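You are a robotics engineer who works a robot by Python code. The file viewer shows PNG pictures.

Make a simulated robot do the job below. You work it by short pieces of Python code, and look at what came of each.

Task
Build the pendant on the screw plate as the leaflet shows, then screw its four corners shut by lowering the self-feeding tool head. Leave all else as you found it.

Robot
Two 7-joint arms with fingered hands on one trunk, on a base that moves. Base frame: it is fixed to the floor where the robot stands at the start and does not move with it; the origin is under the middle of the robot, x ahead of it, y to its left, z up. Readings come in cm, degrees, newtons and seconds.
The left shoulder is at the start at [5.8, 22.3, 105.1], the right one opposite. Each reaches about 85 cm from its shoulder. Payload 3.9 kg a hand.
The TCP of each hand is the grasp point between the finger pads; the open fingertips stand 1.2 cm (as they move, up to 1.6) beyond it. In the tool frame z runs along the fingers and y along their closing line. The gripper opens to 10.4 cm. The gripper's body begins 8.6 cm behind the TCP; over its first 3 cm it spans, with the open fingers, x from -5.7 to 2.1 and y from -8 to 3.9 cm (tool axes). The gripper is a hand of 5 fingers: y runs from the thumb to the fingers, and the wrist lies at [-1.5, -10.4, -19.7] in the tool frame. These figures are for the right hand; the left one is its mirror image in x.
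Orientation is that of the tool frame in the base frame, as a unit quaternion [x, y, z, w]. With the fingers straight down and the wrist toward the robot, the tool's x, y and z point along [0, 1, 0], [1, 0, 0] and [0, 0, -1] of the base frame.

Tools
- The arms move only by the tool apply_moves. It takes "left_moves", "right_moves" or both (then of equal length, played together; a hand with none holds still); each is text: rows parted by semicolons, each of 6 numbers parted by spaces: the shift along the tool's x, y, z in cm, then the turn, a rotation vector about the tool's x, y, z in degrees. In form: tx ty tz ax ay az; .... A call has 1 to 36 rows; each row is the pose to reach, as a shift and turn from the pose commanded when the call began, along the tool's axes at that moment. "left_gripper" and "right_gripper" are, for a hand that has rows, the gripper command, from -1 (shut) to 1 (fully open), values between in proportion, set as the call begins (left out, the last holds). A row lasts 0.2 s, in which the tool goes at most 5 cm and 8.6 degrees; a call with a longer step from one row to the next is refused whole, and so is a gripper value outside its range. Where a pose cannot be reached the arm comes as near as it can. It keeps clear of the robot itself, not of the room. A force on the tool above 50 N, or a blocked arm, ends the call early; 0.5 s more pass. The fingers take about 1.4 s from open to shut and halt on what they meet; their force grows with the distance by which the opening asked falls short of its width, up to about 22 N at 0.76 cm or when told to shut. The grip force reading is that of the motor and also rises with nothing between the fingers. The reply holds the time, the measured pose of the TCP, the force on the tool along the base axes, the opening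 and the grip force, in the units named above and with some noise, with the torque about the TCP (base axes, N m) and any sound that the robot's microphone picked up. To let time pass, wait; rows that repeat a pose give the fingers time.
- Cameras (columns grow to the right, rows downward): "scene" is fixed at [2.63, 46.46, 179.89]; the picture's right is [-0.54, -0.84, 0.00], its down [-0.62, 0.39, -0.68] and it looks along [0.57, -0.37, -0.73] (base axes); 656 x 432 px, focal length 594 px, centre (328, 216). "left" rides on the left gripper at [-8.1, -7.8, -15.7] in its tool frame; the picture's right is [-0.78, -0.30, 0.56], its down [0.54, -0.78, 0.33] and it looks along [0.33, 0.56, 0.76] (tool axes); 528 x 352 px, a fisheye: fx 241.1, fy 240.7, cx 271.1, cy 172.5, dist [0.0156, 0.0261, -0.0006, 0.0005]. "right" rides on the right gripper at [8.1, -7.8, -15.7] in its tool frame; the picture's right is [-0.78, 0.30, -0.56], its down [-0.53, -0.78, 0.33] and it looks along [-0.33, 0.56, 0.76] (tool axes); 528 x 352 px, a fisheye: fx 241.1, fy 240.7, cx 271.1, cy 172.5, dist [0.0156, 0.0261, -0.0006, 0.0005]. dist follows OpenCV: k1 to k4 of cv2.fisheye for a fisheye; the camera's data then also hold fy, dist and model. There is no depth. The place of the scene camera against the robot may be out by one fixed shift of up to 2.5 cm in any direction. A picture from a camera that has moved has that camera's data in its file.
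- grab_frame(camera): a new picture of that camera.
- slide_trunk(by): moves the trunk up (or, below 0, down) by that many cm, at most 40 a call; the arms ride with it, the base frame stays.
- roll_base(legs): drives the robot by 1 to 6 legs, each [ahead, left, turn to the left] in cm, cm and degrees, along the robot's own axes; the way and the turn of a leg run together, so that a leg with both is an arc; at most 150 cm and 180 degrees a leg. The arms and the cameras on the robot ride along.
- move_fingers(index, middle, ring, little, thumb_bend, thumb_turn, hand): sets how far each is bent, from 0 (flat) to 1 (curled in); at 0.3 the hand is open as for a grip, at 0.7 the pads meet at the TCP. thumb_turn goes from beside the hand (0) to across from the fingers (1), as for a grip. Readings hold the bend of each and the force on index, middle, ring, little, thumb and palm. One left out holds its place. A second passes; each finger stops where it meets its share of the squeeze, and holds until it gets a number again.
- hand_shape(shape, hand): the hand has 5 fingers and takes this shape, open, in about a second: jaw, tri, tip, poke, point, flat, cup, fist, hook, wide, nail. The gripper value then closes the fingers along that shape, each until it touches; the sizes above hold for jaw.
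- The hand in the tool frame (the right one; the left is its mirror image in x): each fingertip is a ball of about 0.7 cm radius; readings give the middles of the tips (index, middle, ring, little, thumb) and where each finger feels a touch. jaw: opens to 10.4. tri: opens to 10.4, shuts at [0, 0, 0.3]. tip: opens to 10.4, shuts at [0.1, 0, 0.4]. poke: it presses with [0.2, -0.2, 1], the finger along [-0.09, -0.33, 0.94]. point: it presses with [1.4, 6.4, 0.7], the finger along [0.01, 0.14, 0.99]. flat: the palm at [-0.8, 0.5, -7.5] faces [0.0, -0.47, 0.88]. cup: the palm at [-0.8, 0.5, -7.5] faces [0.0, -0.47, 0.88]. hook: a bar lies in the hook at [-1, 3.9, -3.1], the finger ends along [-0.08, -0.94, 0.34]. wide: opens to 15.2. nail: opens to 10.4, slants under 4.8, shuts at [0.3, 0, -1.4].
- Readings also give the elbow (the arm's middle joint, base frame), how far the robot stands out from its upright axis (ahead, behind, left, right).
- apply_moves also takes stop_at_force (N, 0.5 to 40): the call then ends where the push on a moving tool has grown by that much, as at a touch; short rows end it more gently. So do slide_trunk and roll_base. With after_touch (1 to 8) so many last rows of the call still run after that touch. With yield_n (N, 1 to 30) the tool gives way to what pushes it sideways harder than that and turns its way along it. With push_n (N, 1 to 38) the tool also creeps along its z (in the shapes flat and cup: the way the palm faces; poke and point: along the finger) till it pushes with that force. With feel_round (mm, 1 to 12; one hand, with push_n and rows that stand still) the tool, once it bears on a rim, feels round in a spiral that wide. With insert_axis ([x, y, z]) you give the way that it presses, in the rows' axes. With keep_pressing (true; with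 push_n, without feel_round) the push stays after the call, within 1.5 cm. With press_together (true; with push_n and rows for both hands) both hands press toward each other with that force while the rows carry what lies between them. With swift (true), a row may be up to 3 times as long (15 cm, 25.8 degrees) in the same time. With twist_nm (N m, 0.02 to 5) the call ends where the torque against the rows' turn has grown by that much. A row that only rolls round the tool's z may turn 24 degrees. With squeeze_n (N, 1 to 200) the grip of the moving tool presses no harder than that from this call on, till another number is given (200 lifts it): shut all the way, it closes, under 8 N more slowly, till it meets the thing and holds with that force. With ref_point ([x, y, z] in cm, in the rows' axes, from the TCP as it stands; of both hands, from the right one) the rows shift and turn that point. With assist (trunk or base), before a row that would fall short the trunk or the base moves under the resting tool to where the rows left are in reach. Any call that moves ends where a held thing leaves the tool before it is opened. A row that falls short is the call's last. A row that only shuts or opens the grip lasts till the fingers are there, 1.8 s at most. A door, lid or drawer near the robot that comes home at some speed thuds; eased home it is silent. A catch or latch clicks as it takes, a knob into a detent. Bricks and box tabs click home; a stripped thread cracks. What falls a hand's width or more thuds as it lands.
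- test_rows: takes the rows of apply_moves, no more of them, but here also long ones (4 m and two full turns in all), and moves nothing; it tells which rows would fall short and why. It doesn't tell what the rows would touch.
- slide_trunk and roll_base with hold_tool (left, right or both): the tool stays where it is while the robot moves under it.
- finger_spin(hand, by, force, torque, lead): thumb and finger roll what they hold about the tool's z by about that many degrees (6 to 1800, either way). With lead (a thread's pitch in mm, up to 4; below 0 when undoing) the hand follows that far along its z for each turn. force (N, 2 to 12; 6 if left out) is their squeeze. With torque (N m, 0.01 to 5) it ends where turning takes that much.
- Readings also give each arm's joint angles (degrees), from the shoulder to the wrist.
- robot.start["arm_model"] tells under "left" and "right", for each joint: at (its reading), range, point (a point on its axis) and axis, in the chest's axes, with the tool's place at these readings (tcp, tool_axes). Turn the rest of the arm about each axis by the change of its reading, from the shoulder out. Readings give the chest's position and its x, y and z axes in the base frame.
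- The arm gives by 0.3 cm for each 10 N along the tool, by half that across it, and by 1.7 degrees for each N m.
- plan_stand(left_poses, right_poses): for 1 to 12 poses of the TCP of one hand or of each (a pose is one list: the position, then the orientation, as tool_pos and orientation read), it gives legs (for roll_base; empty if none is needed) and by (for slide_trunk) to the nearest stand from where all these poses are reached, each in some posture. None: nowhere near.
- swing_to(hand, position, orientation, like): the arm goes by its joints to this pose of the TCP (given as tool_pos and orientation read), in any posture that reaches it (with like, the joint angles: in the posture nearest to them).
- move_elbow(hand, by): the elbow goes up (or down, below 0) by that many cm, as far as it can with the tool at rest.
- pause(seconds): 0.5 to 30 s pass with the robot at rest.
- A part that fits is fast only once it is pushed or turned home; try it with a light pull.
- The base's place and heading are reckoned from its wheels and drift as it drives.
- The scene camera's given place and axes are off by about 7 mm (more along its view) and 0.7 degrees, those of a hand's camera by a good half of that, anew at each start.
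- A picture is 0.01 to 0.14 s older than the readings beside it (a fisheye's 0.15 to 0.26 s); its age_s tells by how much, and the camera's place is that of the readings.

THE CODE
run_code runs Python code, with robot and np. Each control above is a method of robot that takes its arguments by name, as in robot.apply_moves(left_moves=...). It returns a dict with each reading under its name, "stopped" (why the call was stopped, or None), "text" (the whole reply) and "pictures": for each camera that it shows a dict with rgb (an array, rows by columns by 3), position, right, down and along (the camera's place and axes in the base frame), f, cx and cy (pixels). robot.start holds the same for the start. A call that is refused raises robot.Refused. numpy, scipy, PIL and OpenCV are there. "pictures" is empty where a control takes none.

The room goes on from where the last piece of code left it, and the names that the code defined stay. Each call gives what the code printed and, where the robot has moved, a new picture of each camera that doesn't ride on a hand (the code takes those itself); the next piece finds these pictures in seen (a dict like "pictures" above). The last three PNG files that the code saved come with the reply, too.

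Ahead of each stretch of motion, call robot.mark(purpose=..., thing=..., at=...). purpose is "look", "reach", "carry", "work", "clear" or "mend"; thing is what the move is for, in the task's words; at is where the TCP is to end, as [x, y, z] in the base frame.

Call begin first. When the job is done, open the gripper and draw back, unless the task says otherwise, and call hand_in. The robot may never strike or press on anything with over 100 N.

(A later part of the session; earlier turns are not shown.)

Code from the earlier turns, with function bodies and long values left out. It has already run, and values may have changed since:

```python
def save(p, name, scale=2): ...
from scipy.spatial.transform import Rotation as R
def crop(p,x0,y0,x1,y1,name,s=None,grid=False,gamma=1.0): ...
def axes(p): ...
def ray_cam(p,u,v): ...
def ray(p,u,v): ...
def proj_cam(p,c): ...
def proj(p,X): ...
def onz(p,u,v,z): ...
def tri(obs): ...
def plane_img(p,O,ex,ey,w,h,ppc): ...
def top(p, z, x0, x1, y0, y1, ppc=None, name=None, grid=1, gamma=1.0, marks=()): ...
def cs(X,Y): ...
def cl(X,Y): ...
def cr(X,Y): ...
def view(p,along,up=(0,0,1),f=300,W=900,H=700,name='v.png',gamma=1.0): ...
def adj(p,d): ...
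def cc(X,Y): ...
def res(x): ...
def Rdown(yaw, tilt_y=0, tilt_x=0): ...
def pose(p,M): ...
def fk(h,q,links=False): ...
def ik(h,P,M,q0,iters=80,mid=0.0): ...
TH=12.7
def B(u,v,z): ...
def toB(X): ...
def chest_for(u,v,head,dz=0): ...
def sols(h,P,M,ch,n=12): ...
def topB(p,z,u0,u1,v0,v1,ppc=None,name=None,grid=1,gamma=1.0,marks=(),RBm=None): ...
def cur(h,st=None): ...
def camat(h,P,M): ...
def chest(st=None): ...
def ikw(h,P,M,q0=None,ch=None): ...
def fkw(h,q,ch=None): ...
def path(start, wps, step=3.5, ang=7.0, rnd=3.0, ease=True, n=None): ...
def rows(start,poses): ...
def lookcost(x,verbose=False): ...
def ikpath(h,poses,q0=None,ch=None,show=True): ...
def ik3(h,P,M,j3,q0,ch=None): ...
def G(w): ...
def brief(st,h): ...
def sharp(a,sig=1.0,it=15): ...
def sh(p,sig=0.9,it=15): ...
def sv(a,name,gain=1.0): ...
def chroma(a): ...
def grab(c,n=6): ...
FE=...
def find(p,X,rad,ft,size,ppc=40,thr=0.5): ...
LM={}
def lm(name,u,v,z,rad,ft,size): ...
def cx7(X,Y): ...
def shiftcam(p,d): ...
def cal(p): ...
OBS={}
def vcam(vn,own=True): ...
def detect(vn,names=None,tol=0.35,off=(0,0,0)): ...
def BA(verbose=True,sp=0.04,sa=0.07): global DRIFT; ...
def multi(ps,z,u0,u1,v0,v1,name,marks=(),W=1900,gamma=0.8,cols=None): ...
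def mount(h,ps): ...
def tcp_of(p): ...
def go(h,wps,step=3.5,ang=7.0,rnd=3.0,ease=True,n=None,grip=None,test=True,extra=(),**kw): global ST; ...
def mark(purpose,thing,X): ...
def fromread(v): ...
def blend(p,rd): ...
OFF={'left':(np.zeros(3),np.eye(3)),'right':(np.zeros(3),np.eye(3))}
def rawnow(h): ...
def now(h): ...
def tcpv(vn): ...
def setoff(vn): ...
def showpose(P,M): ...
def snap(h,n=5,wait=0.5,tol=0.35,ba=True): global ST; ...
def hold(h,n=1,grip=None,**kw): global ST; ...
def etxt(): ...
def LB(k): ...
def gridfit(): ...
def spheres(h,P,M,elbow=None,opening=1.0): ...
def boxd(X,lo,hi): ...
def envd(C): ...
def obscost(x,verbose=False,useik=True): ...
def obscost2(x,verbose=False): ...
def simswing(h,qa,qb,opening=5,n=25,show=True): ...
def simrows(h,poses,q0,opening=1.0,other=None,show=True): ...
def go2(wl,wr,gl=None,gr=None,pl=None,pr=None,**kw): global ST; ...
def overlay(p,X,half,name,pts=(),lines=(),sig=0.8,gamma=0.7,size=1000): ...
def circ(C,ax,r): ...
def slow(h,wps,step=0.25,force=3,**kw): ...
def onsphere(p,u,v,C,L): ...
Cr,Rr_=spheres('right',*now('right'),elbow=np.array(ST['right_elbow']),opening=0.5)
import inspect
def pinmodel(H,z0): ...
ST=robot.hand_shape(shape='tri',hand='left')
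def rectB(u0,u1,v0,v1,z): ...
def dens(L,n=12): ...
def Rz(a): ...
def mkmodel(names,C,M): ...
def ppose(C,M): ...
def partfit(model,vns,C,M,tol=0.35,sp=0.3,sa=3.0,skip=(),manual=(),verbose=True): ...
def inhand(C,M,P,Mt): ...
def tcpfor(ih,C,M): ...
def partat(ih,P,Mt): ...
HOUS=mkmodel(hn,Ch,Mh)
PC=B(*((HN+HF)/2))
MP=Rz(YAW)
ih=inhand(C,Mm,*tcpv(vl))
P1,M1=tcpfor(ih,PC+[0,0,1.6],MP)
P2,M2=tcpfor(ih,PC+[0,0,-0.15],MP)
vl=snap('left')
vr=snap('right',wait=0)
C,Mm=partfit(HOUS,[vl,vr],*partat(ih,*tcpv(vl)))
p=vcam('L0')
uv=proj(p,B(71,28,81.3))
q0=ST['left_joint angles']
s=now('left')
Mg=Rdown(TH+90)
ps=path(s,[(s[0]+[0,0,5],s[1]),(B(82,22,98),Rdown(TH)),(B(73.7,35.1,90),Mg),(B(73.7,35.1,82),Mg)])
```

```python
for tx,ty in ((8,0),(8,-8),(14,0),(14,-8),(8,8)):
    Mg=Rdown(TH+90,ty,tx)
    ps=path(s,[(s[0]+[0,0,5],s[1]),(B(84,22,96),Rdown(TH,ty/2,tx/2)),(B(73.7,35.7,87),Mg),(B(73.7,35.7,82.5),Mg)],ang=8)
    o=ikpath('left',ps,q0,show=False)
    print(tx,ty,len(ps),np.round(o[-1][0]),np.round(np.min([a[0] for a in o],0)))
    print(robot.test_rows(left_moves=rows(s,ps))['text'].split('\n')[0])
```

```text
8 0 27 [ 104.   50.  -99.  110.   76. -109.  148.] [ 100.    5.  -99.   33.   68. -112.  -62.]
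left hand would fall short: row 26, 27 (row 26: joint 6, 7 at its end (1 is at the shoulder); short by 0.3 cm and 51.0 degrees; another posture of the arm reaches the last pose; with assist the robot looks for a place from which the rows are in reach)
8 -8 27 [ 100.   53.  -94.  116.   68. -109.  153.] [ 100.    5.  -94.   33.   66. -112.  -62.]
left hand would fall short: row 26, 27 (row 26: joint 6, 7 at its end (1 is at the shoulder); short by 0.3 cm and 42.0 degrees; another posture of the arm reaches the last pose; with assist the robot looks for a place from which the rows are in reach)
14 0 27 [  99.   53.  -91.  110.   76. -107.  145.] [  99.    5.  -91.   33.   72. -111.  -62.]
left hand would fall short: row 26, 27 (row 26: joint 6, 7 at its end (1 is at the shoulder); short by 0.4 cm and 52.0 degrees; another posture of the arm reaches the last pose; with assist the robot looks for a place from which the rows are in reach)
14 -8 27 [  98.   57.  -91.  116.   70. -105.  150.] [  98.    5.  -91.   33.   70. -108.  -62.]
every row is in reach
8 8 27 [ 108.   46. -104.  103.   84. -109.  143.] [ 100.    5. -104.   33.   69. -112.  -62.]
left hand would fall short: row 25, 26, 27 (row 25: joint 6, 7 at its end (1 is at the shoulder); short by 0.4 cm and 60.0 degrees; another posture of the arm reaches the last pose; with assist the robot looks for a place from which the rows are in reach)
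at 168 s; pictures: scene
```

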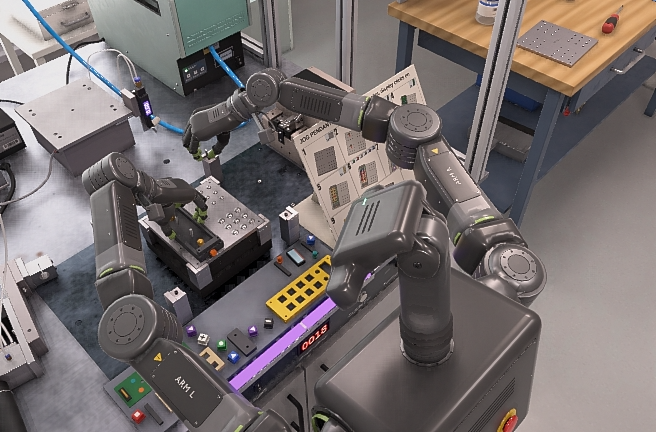

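```python
Mg=Rdown(TH+90,0,8)
for z in (86,82.5):
    q=np.array([104,50,-99,110,76,-109,148.])
    for j3 in (-80,-90,-100,-110,-120,-130,-140):
        q,e,m=ik3('left',B(73.7,35.7,z),Mg,j3,q); print(z,np.round(q),round(e,2),round(m,1),np.round(toB(fkw('left',q)[2][3])))
```

```text
86 [  95.   50.  -80.  110.   72. -121.  144.] 0.0 -6.2 [ 55.  53. 103.]
86 [ 102.   50.  -90.  110.   77. -116.  146.] 0.0 -1.0 [ 55.  53. 106.]
86 [ 110.   50. -100.  110.   80. -111.  147.] 0.0 4.4 [ 55.  53. 109.]
86 [ 118.   48. -110.  110.   84. -105.  148.] 0.0 10.0 [ 55.  53. 112.]
86 [ 126.   46. -120.  110.   88.  -99.  148.] 0.0 16.0 [ 55.  52. 115.]
86 [ 133.   42. -130.  110.   93.  -92.  148.] 0.01 17.0 [ 55.  50. 118.]
86 [ 139.   37. -140.  110.   97.  -84.  147.] 0.01 7.0 [ 54.  48. 121.]
82.5 [  89.   50.  -80.  110.   68. -119.  145.] 0.0 -3.6 [ 55.  53. 101.]
82.5 [  97.   50.  -90.  110.   73. -114.  147.] 0.0 1.5 [ 55.  53. 104.]
82.5 [ 105.   50. -100.  110.   77. -108.  148.] 0.0 6.7 [ 55.  53. 107.]
82.5 [ 113.   48. -110.  110.   80. -103.  149.] 0.0 12.3 [ 55.  53. 110.]
82.5 [ 120.   46. -120.  110.   84.  -97.  150.] 0.0 18.3 [ 56.  52. 113.]
82.5 [ 128.   42. -130.  110.   89.  -90.  151.] 0.01 17.0 [ 56.  50. 116.]
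82.5 [ 134.   37. -140.  110.   94.  -82.  150.] 0.01 7.0 [ 56.  48. 119.]
at 168 s; pictures: none, as the robot has not moved
```

```python
def simsw(h,qa,qb,other,opening=3,n=25):
    for f in np.linspace(0,1,n):
        q=np.array(qa)*(1-f)+np.array(qb)*f; P,M,pts=fkw(h,q); C,Rr=spheres(h,P,M,pts[3],opening)
        de=envd(C)-Rr; dl=(np.linalg.norm(C[:,None]-other[0][None],axis=2)-Rr[:,None]-other[1][None]).min()
        if round(f*(n-1))%2==0: print('  %.2f'%f,np.round(toB(P),1),np.round(toB(M[:,2]),2),'env %.1f (%d) other %.1f'%(de.min(),de.argmin(),dl))
Pu=B(89.5,9.5,96.5); Mu=Rdown(TH-82)
qa=ikpath('left',path(s,[(s[0]+[0,0,3],s[1]),(Pu,Mu)]),q0,show=False)[-1][0]; print(np.round(qa))
qb,e,m=ik3('left',B(73.7,35.7,87),Mg,-112,[118,48,-110,110,84,-105,148]); print(np.round(qb))
simsw('left',qa,qb,(Cr,Rr_))
```

```text
[102.  14. -69.  50. 104. -82. -44.]
[ 121.   48. -112.  109.   86. -105.  147.]
  0.00 [89.5  9.5 96.5] [-0.  0. -1.] env 2.8 (0) other 7.2
  0.08 [87.8 11.5 96.3] [-0.13  0.07 -0.99] env 2.6 (0) other 9.0
  0.17 [86.2 13.4 95.9] [-0.25  0.11 -0.96] env 2.2 (0) other 11.2
  0.25 [84.6 15.2 95.4] [-0.36  0.12 -0.92] env 2.1 (0) other 13.8
  0.33 [83.2 17.  94.7] [-0.45  0.09 -0.89] env 1.3 (0) other 16.7
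  0.42 [82.  18.9 93.9] [-0.5   0.04 -0.87] env 0.4 (0) other 16.7
  0.50 [80.8 20.9 93. ] [-0.52 -0.03 -0.85] env -0.4 (0) other 16.9
  0.58 [79.7 23.  91.9] [-0.5  -0.1  -0.86] env -0.3 (0) other 18.1
  0.67 [78.7 25.2 90.8] [-0.45 -0.16 -0.88] env 1.0 (0) other 19.9
  0.75 [77.6 27.7 89.7] [-0.36 -0.2  -0.91] env 1.9 (0) other 21.8
  0.83 [76.5 30.2 88.6] [-0.26 -0.21 -0.94] env 0.8 (0) other 24.6
  0.92 [75.2 32.9 87.7] [-0.13 -0.19 -0.97] env -0.1 (0) other 28.1
  1.00 [73.7 35.7 87. ] [ 0.   -0.14 -0.99] env -0.8 (0) other 31.7
at 168 s; pictures: none, as the robot has not moved
```

```python
Pu=B(87.5,11.5,100); Mu=Rdown(TH-70)
P,M=now('left')
mark('clear','black housing',Pu)
ps=[(P,M)]*3+path((P,M),[(P+[0,0,4],M),(Pu,Mu)],step=3,rnd=2)
qa=ikpath('left',ps,q0,show=False)[-1][0]
qb,e,m=ik3('left',B(73.7,35.7,88.5),Mg,-112,[118,48,-110,110,84,-105,148]); print(np.round(qa),np.round(qb))
simsw('left',qa,qb,(Cr,Rr_))
def run(h,ps,grip=None,test=True,s=None,**kw):
    global ST
    s=s or now(h); rw=rows(s,ps)
    if test:
        t=robot.test_rows(**{h+'_moves':rw})['text']
        if not t.startswith('every'): print(t); raise RuntimeError('out of reach')
    if grip is not None: kw[h+'_gripper']=grip
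    ST=robot.apply_moves(**{h+'_moves':rw},**kw); brief(ST,h); etxt(); return ST
def swing(h,P,M,like=None):
    global ST
    Pr=P-OFF[h][0]; Mr=OFF[h][1].T@M; kw={} if like is None else dict(like=[float(a) for a in like])
    ST=robot.swing_to(hand=h,position=[float(a) for a in Pr],orientation=[float(a) for a in R.from_matrix(Mr).as_quat()],**kw); brief(ST,h); etxt()
run('left',ps,grip=G(7.3),s=(P,M))
```

```text
[105.  22. -70.  65. 101. -78. -25.] [ 123.   48. -112.  109.   88. -106.  147.]
  0.00 [ 87.5  11.5 100. ] [-0. -0. -1.] env 6.3 (0) other 9.4
  0.08 [85.8 13.1 99.1] [-0.13  0.04 -0.99] env 5.4 (0) other 11.5
  0.17 [84.3 14.7 98.2] [-0.24  0.06 -0.97] env 4.7 (0) other 13.8
  0.25 [82.9 16.3 97.3] [-0.34  0.05 -0.94] env 3.8 (0) other 16.3
  0.33 [81.7 17.9 96.3] [-0.41  0.02 -0.91] env 2.8 (0) other 18.6
  0.42 [80.5 19.6 95.2] [-0.45 -0.03 -0.89] env 1.7 (0) other 18.0
  0.50 [79.5 21.5 94.1] [-0.46 -0.09 -0.88] env 0.8 (0) other 18.2
  0.58 [78.6 23.4 93. ] [-0.44 -0.15 -0.88] env 0.8 (0) other 19.3
  0.67 [77.8 25.6 91.9] [-0.39 -0.2  -0.9 ] env 1.9 (0) other 21.2
  0.75 [76.9 27.9 90.9] [-0.32 -0.22 -0.92] env 3.1 (0) other 23.2
  0.83 [75.9 30.4 89.9] [-0.22 -0.23 -0.95] env 2.1 (0) other 25.6
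  0.92 [74.9 33.  89.1] [-0.11 -0.2  -0.97] env 1.3 (0) other 28.6
  1.00 [73.7 35.7 88.5] [ 0.   -0.14 -0.99] env 0.7 (0) other 31.7
left t 172.7 B [87.56 11.56 99.73] yaw -69.9 zax [ 0.   -0.01 -1.  ] F [ 0.03  0.61 -0.1 ] T [-0.    0.04  0.02] w 7.23 gf 0.0 ff [0.1, 0.0, 0.0, 0.1, 0.0, 0.0]
   q [104.9, 22.4, -70.1, 66.4, 101.1, -77.9, -24.4] elbow [ 63.42  39.83 108.51] tips [-0.94, 4.26, 0.47] [0.15, -4.5, 0.29] stopped: None
at 173 s; pictures: scene
```

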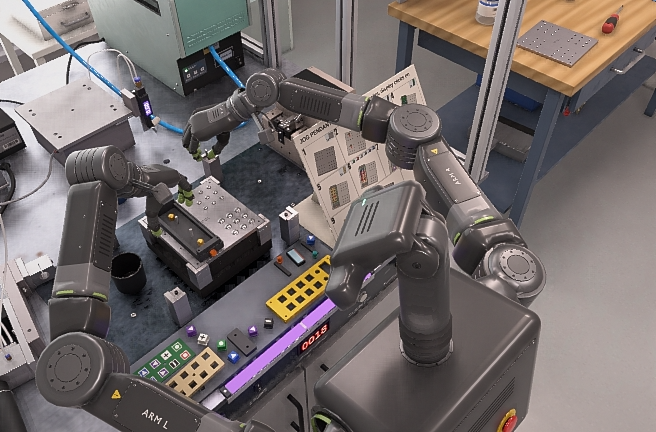

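```python
for k in LM:
    if k[0]=='h' and k[1].isdigit(): LM[k]['gone']=True
vl=snap('left'); vr=snap('right',wait=0)
print(OBS[vl].keys(),OBS[vr].keys())
CH,MH=partfit(HOUS,[vl,vr],PC+[0,0,0.1],MP)
crop(vcam(vl),150,50,480,352,'a.png',gamma=0.6); crop(vcam(vr),0,0,280,200,'b.png',gamma=0.6)
multi([vcam(vl),vcam(vr)],90.4,80,102,2,13,'c.png',gamma=0.55)
```

```text
L53 landmarks 30 TCP [87.5  11.56 99.72] yaw -70.08 zax [0.0001, -0.0056] VD [ 0.06  0.04  0.03  0.02 -0.02 -0.01] F [ 0.89 -0.61  0.3 ] w 7.23
R54 landmarks 2 TCP [100.67  -5.54  96.14] yaw 63.42 zax [0.3396, 0.061] VD [ 0.04 -0.    0.01 -0.   -0.01  0.01] F [ 0.35 -0.28  0.2 ] w 1.15
dict_keys(['cNR', 'cs00', 'cs01', 'cs10', 'cs11', 'cs20', 'cs21', 'cs30', 'cs31', 'covA', 'covB', 'covC', 'covD', 'covR1', 'covR2', 'pcbgreen', 'pcbred', 'kblack', 'kpurp1', 'kpurp2', 'kwhite', 'kgreen', 'kblue1', 'kblue2', 'g20', 'g30', 'g31', 'wash1', 'e1', 'hold1']) dict_keys(['wash1', 'cFR'])
[('L53', 'hp1', 0.1), ('L53', 'hp2', 0.1), ('L53', 'hsFL', 0.0), ('L53', 'hsFR', 0.1), ('L53', 'hsNR', 0.1), ('R54', 'hp1', 0.8), ('R54', 'hp2', 0.3), ('R54', 'hsFL', 0.2), ('R54', 'hsNL', 0.2), ('R54', 'hsFR', 0.1), ('R54', 'hsNR', 0.2)]
part [91.29  7.72 89.06] yaw -0.04, slope along a 0.14, along b -0.17 sd [0.01 0.03 0.02 0.5  0.19 0.13]
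at 173 s; pictures: scene, a.png, b.png, c.png
```

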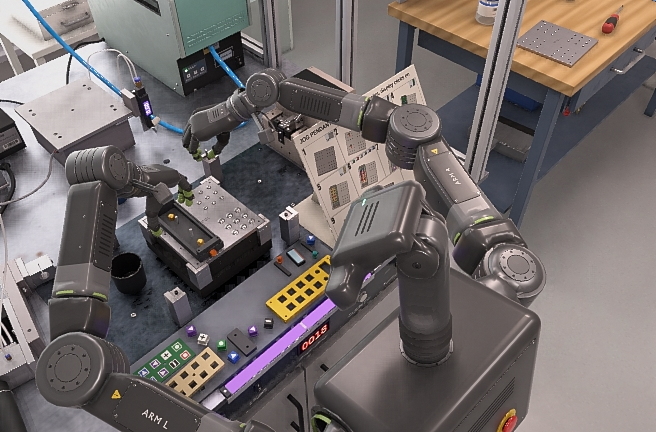

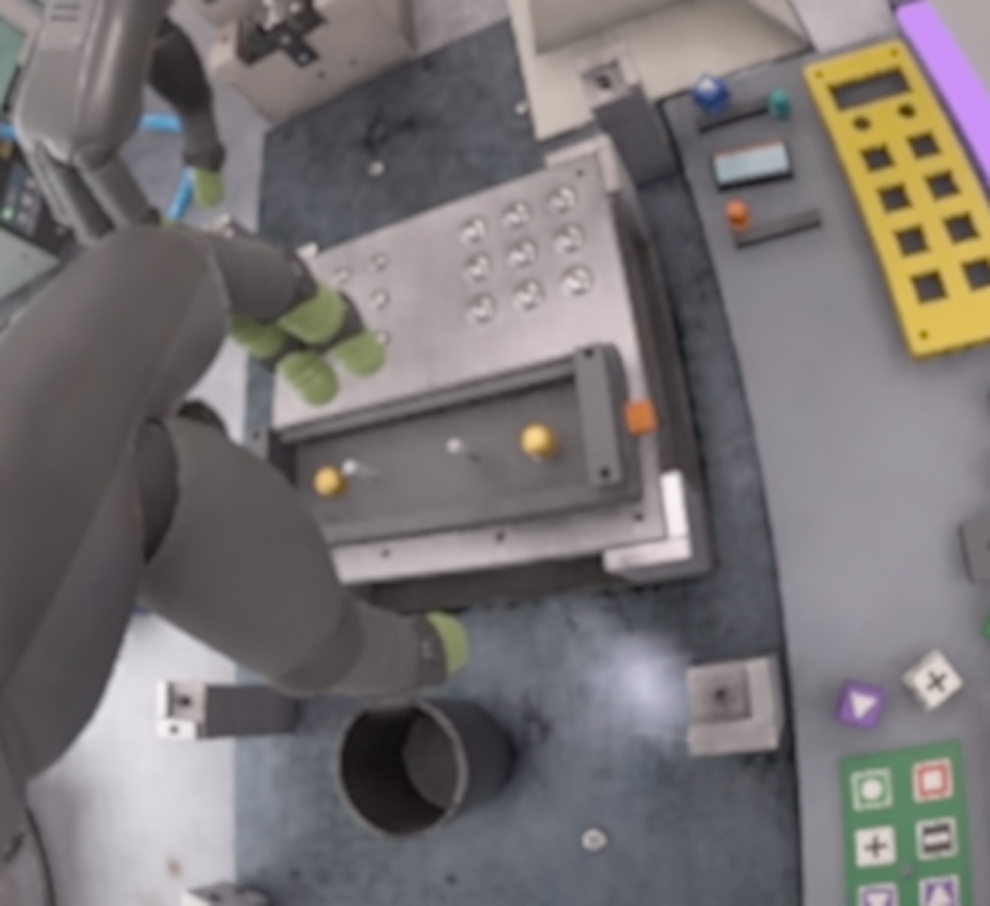

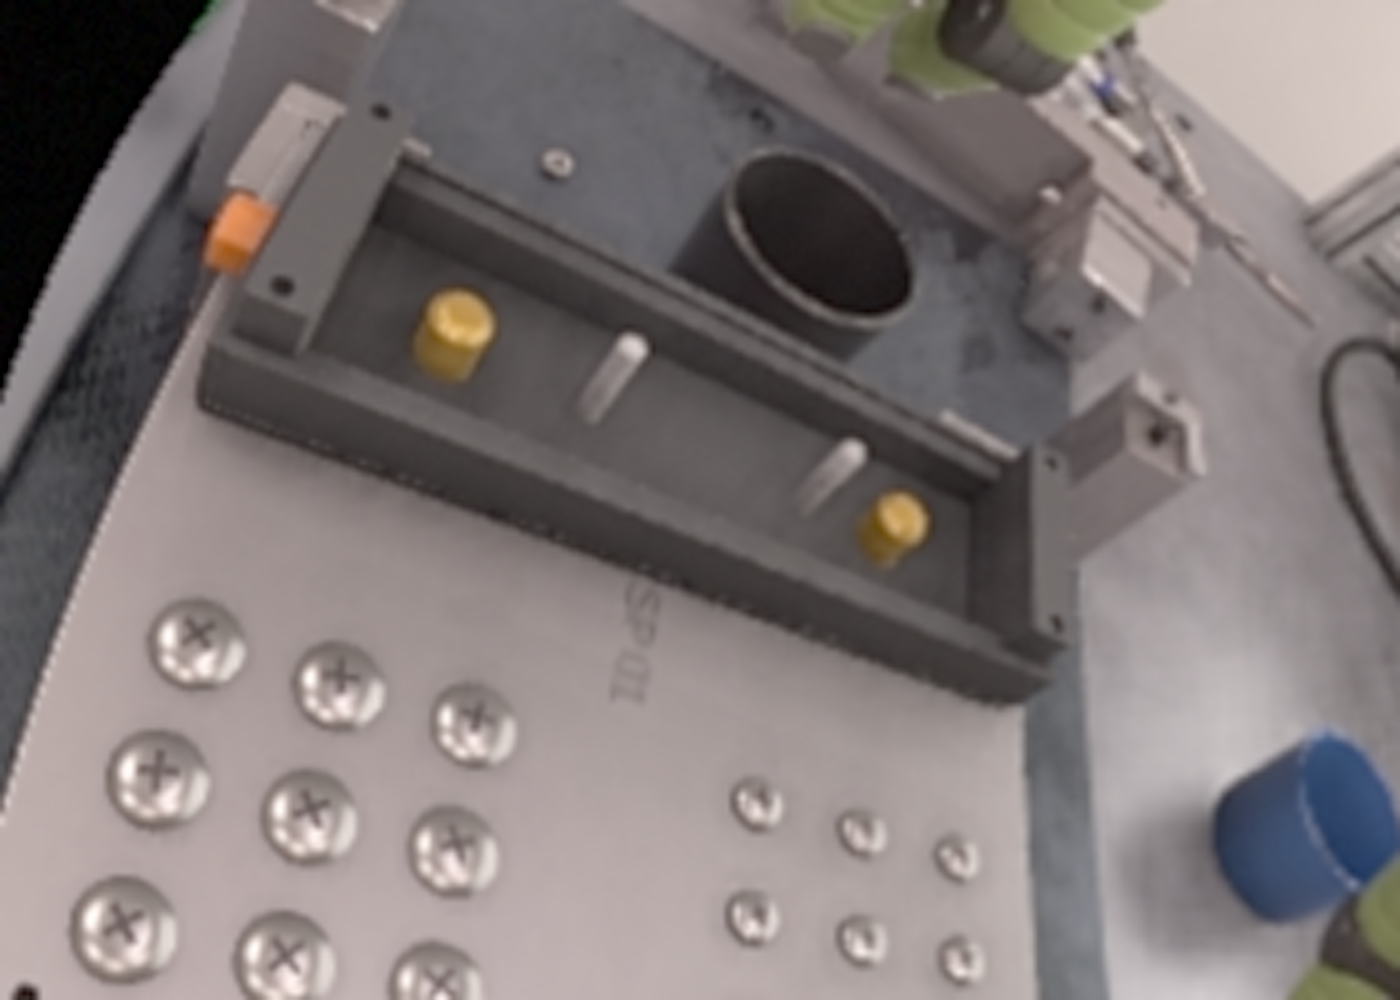

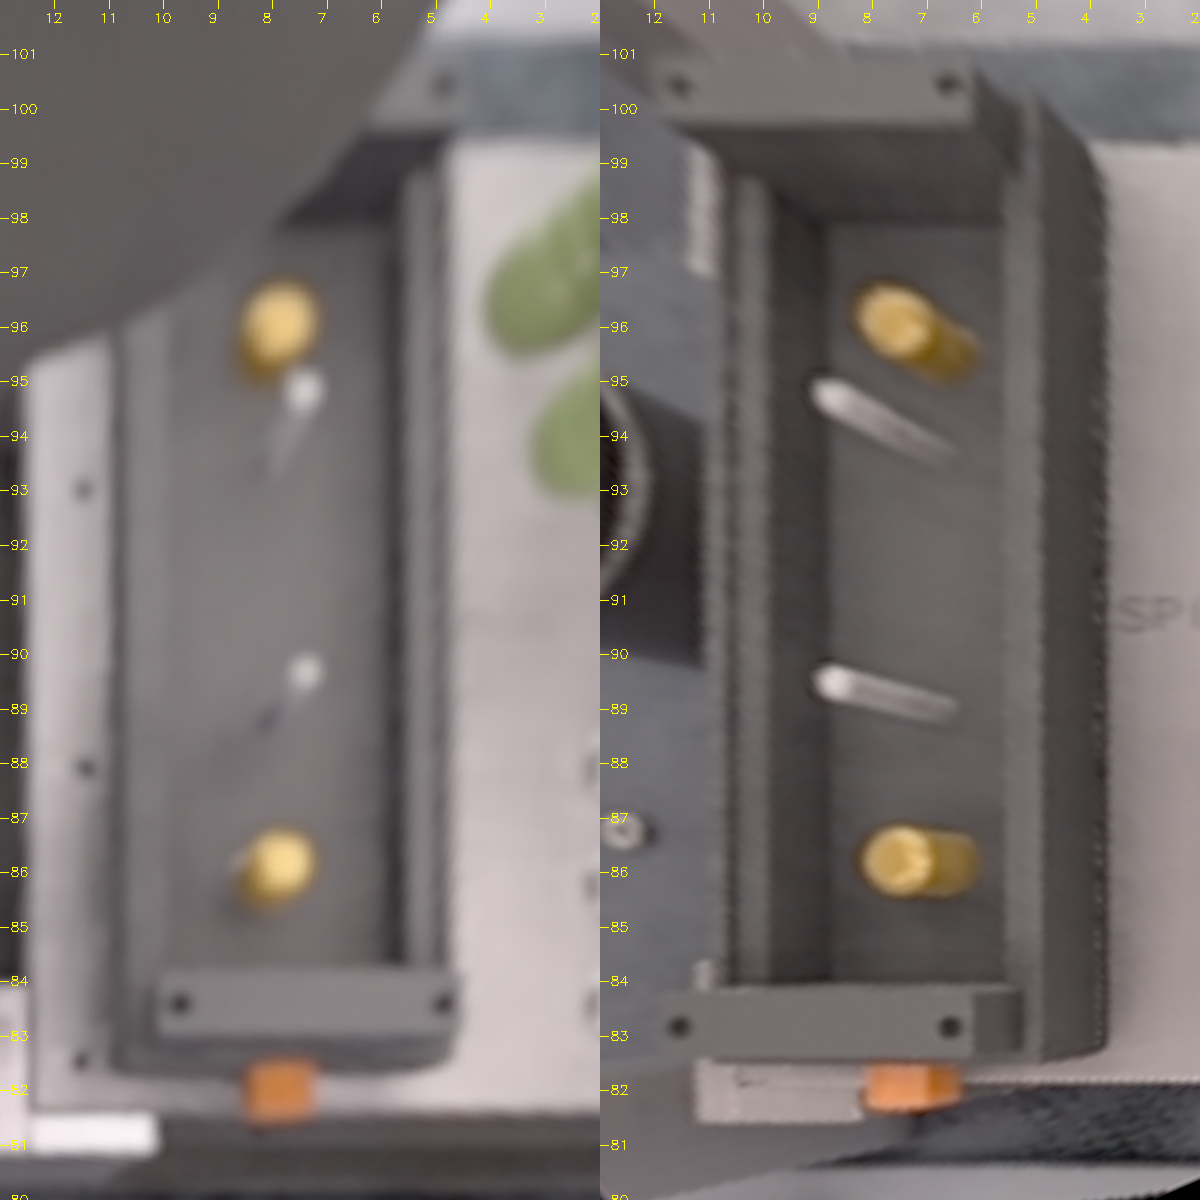

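```python
def addlm(model,C,M,pre,vns,names=None):
    for k,l in model.items():
        if names and k not in names: continue
        if l['ft'] is None: continue
        LM[pre+k]=dict(X=C+M@l['x'],rad=l['rad'],ft=l['ft'],size=l['size'])
        for vn in vns:
            f=find(vcam(vn),LM[pre+k]['X'],l['rad'],l['ft'],l['size'])
            if f and np.linalg.norm(f[1]-LM[pre+k]['X'])<0.2: OBS[vn][pre+k]=f[0]
addlm(HOUS,CH,MH,'H',[vl,vr,'L51','R52'],['hsFL','hsNL','hsFR','hsNR'])
mark('reach','green circuit board',B(73.7,35.7,82.5))
swing('left',B(73.7,35.7,88.5),Mg,like=qb)
go('left',[(B(73.7,35.7,85),Mg)],step=1.0,grip=G(2.6))
vl=snap('left'); print(ST['left_fingertips'])
crop(vcam(vl),0,0,528,352,'a.png',gamma=0.7)
```

```text
left t 177.7 B [73.6  35.83 88.53] yaw 89.7 zax [ 0.   -0.14 -0.99] F [-0.66  0.25 -0.2 ] T [ 0.    0.02 -0.02] w 7.23 gf 0.0 ff [0.0, 0.1, 0.1, 0.0, 0.0, 0.1]
   q [129.3, 46.2, -118.7, 109.8, 91.0, -101.8, 146.9] elbow [ 54.03  51.83 115.78] tips [-0.94, 4.26, 0.47] [0.15, -4.5, 0.29] stopped: None
left t 179.3 B [73.91 35.51 85.1 ] yaw 90.3 zax [-0.   -0.14 -0.99] F [ 1.11  0.37 -0.1 ] T [0.01 0.01 0.02] w 2.62 gf 0.1 ff [0.1, 0.1, 0.0, 0.0, 0.0, 0.1]
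   q [125.1, 45.7, -119.8, 109.9, 88.1, -98.9, 149.3] elbow [ 54.87  51.63 114.25] tips [-0.9, 1.98, 0.37] [-0.03, -2.1, 0.27] stopped: None
["left joints allow a turn about the tool's z of: [300.0, -50.0]"]
L55 landmarks 13 TCP [73.88 35.56 85.24] yaw 90.21 zax [-0.0002, -0.1415] VD [-0.08 -0.02 -0.05  0.    0.02 -0.  ] F [-0.34 -0.13  0.3 ] w 2.66
[[-0.9, 1.98, 0.37], [0.93, 1.98, 0.41], [2.56, -0.69, -5.52], [3.62, -0.82, -6.15], [-0.03, -2.1, 0.27]]
at 180 s; pictures: scene, a.png
```

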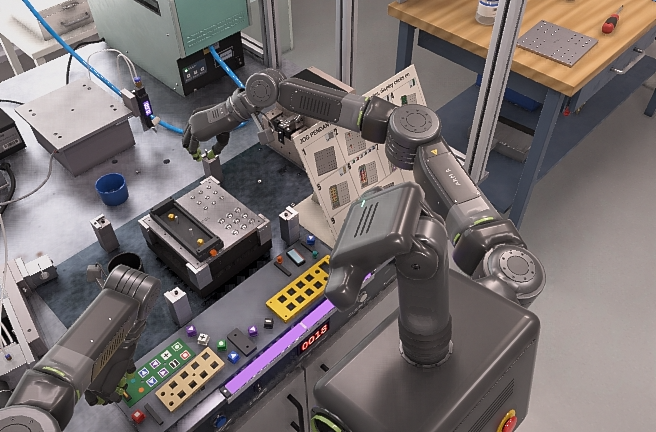

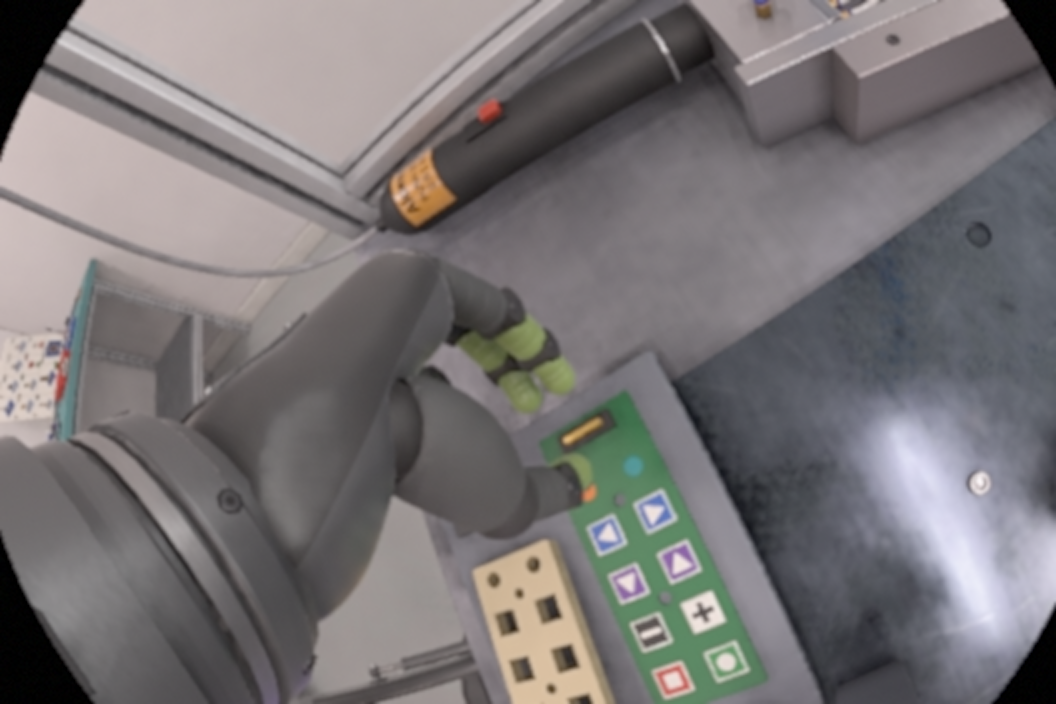

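```python
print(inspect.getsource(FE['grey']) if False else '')
multi([vcam(vl)],81.31,69,78,20,38,'a.png',gamma=0.8)
multi([vcam(vl),vcam('L1'),vcam('S0')],81.85,71,77,33.5,37.5,'b.png',gamma=0.8)
for k in ('pcbgreen','pcbred','pcbor','pcbteal'): print(k,LB(k),LM[k]['rad'],LM[k]['ft'],LM[k]['size'],k in OBS[vl])
```

```text
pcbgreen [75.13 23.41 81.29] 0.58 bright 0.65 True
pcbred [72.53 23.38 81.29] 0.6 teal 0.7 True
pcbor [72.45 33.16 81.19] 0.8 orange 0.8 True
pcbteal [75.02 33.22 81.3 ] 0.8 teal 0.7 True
at 180 s; pictures: a.png, b.png
```

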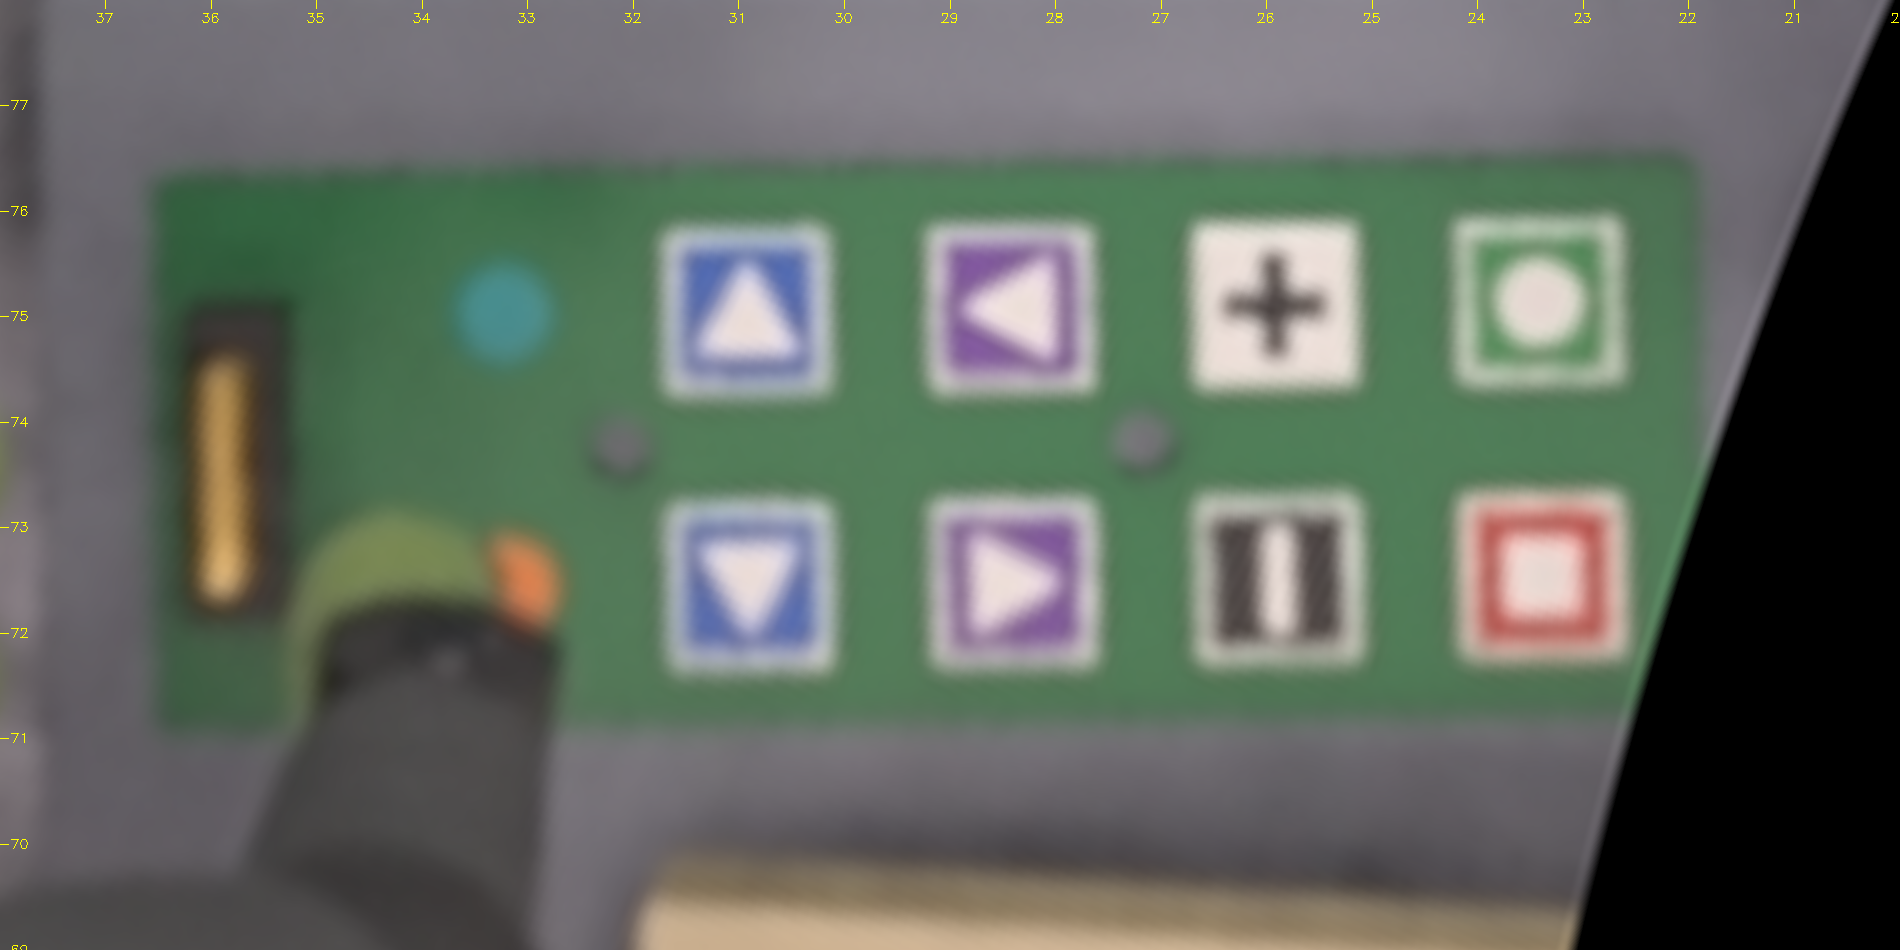

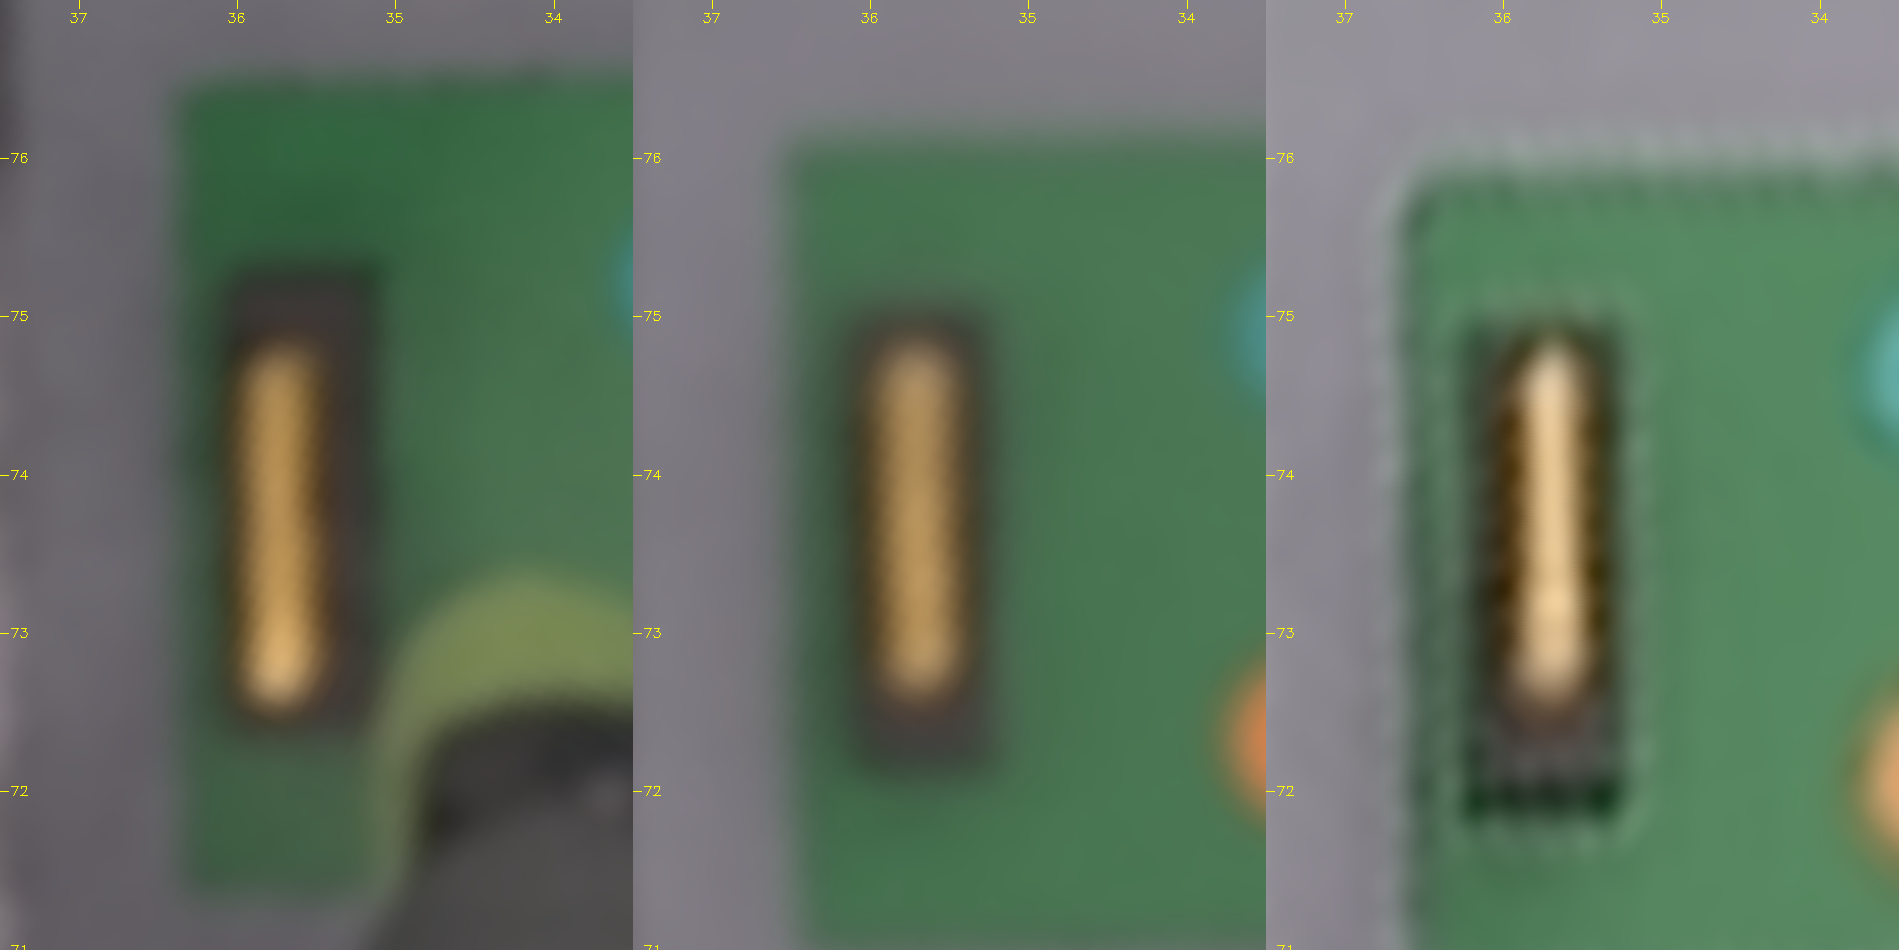

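```python
OBS[vl].pop('pcbor'); BA(False,0.06,0.06); setoff(vl)
for k in ('pcbgreen','pcbred','pcbor','pcbteal'): print(k,LB(k))
p=vcam(vl)
for nm,u,v,z,rad,ft,size in [('pcbplus',75.1,25.9,81.3,0.62,'dark',0.55),('pcbh1',73.76,32.1,81.28,0.6,'noty',0.5),('pcbh2',73.82,27.17,81.28,0.6,'noty',0.5)]:
    for ft_ in FE:
        f=find(p,B(u,v,z),rad,ft_,size)
        if f: print(nm,ft_,toB(f[1]),round(f[2],2))
Mg=Rdown(TH+90.6,0,8)
go('left',[(B(73.69,35.73,83.3),Mg)],step=0.8,grip=G(1.8))
print(showpose(*now('left')))
slow('left',[(B(73.69,35.73,82.0),Mg)],step=0.2,force=3.5)
print(showpose(*now('left')),ST['left_fingertips'],ST.get('left_touch'))
```

```text
pcbgreen [75.13 23.42 81.29]
pcbred [72.53 23.38 81.29]
pcbor [72.41 33.18 81.29]
pcbteal [75.02 33.22 81.3 ]
pcbplus dark [75.11 25.92 81.3 ] 0.58
pcbplus noty [75.11 25.91 81.3 ] 0.58
pcbh1 dark [73.49 32.17 81.28] 0.37
pcbh1 bright [73.81 32.09 81.28] 0.4
pcbh1 noty [73.51 32.16 81.28] 0.38
pcbh1 orange [73.74 32.11 81.28] 0.48
pcbh1 teal [73.81 32.1  81.28] 0.39
pcbh1 grey [73.84 32.08 81.28] 0.37
pcbh2 bright [73.84 27.2  81.28] 0.43
pcbh2 noty [73.56 27.03 81.28] 0.35
pcbh2 orange [73.8  27.16 81.28] 0.49
pcbh2 teal [73.84 27.2  81.28] 0.42
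pcbh2 grey [73.85 27.21 81.28] 0.4
left t 181.0 B [73.67 35.67 83.31] yaw 90.8 zax [ 0.   -0.14 -0.99] F [0.24 0.15 0.1 ] T [-0.03  0.01 -0.04] w 1.78 gf 0.1 ff [0.1, 0.1, 0.0, 0.0, 0.0, 0.0]
   q [123.2, 45.6, -121.5, 110.0, 86.6, -96.7, 150.8] elbow [ 55.3   51.41 113.63] tips [-0.85, 1.49, 0.43] [-0.01, -1.52, 0.28] stopped: None
["left joints allow a turn about the tool's z of: [300.0, -50.0]"]
[73.63 35.76 83.35] yaw 90.76 zax [0.0019, -0.1414]
left t 182.8 B [73.6  35.59 82.5 ] yaw 90.8 zax [-0.   -0.14 -0.99] F [-0.53  0.84  0.4 ] T [ 0.03  0.   -0.01] w 1.87 gf 0.1 ff [1.2, 0.0, 0.1, 0.0, 0.0, 0.0]
   q [122.2, 45.4, -121.6, 109.9, 85.9, -96.2, 151.3] elbow [ 55.39  51.64 113.07] tips [-0.88, 1.6, 0.34] [-0.02, -1.66, 0.28] stopped: stopped in row 6 (left hand): the force on the tool changed by as much as was asked; the commanded pose now lies on the row's line, as far along as the tool got
["left joints allow a turn about the tool's z of: [300.0, -50.0]", "stopped in row 6 (left hand): the force on the tool changed by as much as was asked; the commanded pose now lies on the row's line, as far along as the tool got"]
[73.58 35.64 82.6 ] yaw 90.79 zax [0.0006, -0.1416] [[-0.88, 1.6, 0.34], [0.91, 1.58, 0.3], [2.56, -0.69, -5.52], [3.62, -0.82, -6.15], [-0.02, -1.66, 0.28]] [[-0.48, 1.73, 1.25], None, None, None, None]
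at 183 s; pictures: scene
```

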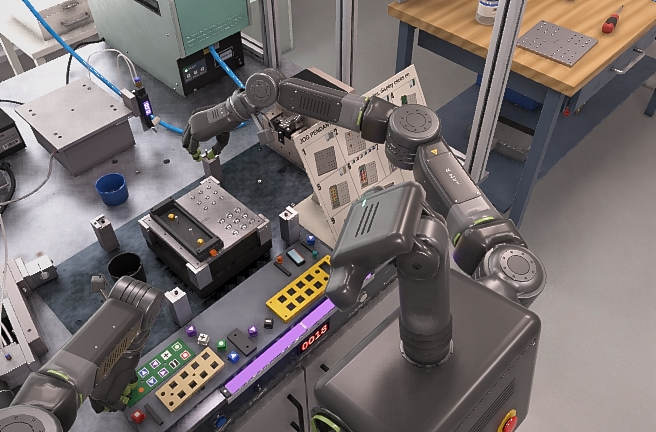

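```python
P,M=now('left')
Mg=Rdown(TH+90.6,0,1.5)
mark('reach','green circuit board',B(73.69,35.68,82.35))
go('left',[(B(73.69,35.68,82.42),Mg)],n=2,ease=False)
hold('left',3,grip=-1,squeeze_n=12,push_n=4)
print(showpose(*now('left')),ST['left_fingertips'],ST.get('left_touch'))
vl=snap('left'); print(ST['left_finger forces'],ST.get('left_touch'))
crop(vcam(vl),230,160,380,300,'a.png',gamma=0.7)
```

```text
left t 183.6 B [73.69 35.71 82.42] yaw 90.3 zax [ 0.   -0.02 -1.  ] F [ 0.74 -0.37  2.8 ] T [-0.06 -0.01  0.03] w 1.82 gf 0.2 ff [0.0, 0.0, 0.0, 0.0, 3.1, 0.0]
   q [121.6, 40.9, -122.9, 109.4, 84.1, -100.0, 154.2] elbow [ 57.03  49.31 113.33] tips [-0.88, 1.6, 0.34] [-0.02, -1.66, 0.28] stopped: None
["left joints allow a turn about the tool's z of: [310.0, -40.0]"]
left t 185.1 B [73.68 35.74 82.46] yaw 90.4 zax [ 0.   -0.02 -1.  ] F [-0.01  1.33  4.2 ] T [ 0.02 -0.05  0.05] w 0.2 gf 5.1 ff [4.7, 1.2, 0.0, 0.1, 3.2, 0.0]
   q [121.6, 40.8, -122.9, 109.4, 84.2, -100.2, 154.4] elbow [ 57.03  49.31 113.33] tips [-0.84, 0.72, 0.37] [0.01, -0.72, 0.28] stopped: None
[73.63 35.78 82.58] yaw 90.34 zax [0.0017, -0.0172] [[-0.84, 0.72, 0.37], [0.81, 0.89, 0.33], [2.57, -0.68, -5.77], [3.58, -0.84, -6.38], [0.01, -0.72, 0.28]] [[-0.9, 0.5, 0.88], [0.93, 0.51, 0.91], None, None, [-0.04, -0.19, 0.48]]
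L56 landmarks 8 TCP [73.77 35.75 82.55] yaw 90.33 zax [0.0023, -0.0169] VD [ 0.05 -0.05 -0.07 -0.   -0.02 -0.01] F [-0.34  1.2   4.4 ] w 0.16
[4.3, 1.5, 0.0, 0.1, 3.3, 0.0] [[-0.77, 0.33, 0.84], [0.88, 0.51, 0.87], None, None, [-0.01, -0.19, 0.54]]
at 186 s; pictures: scene, a.png
```

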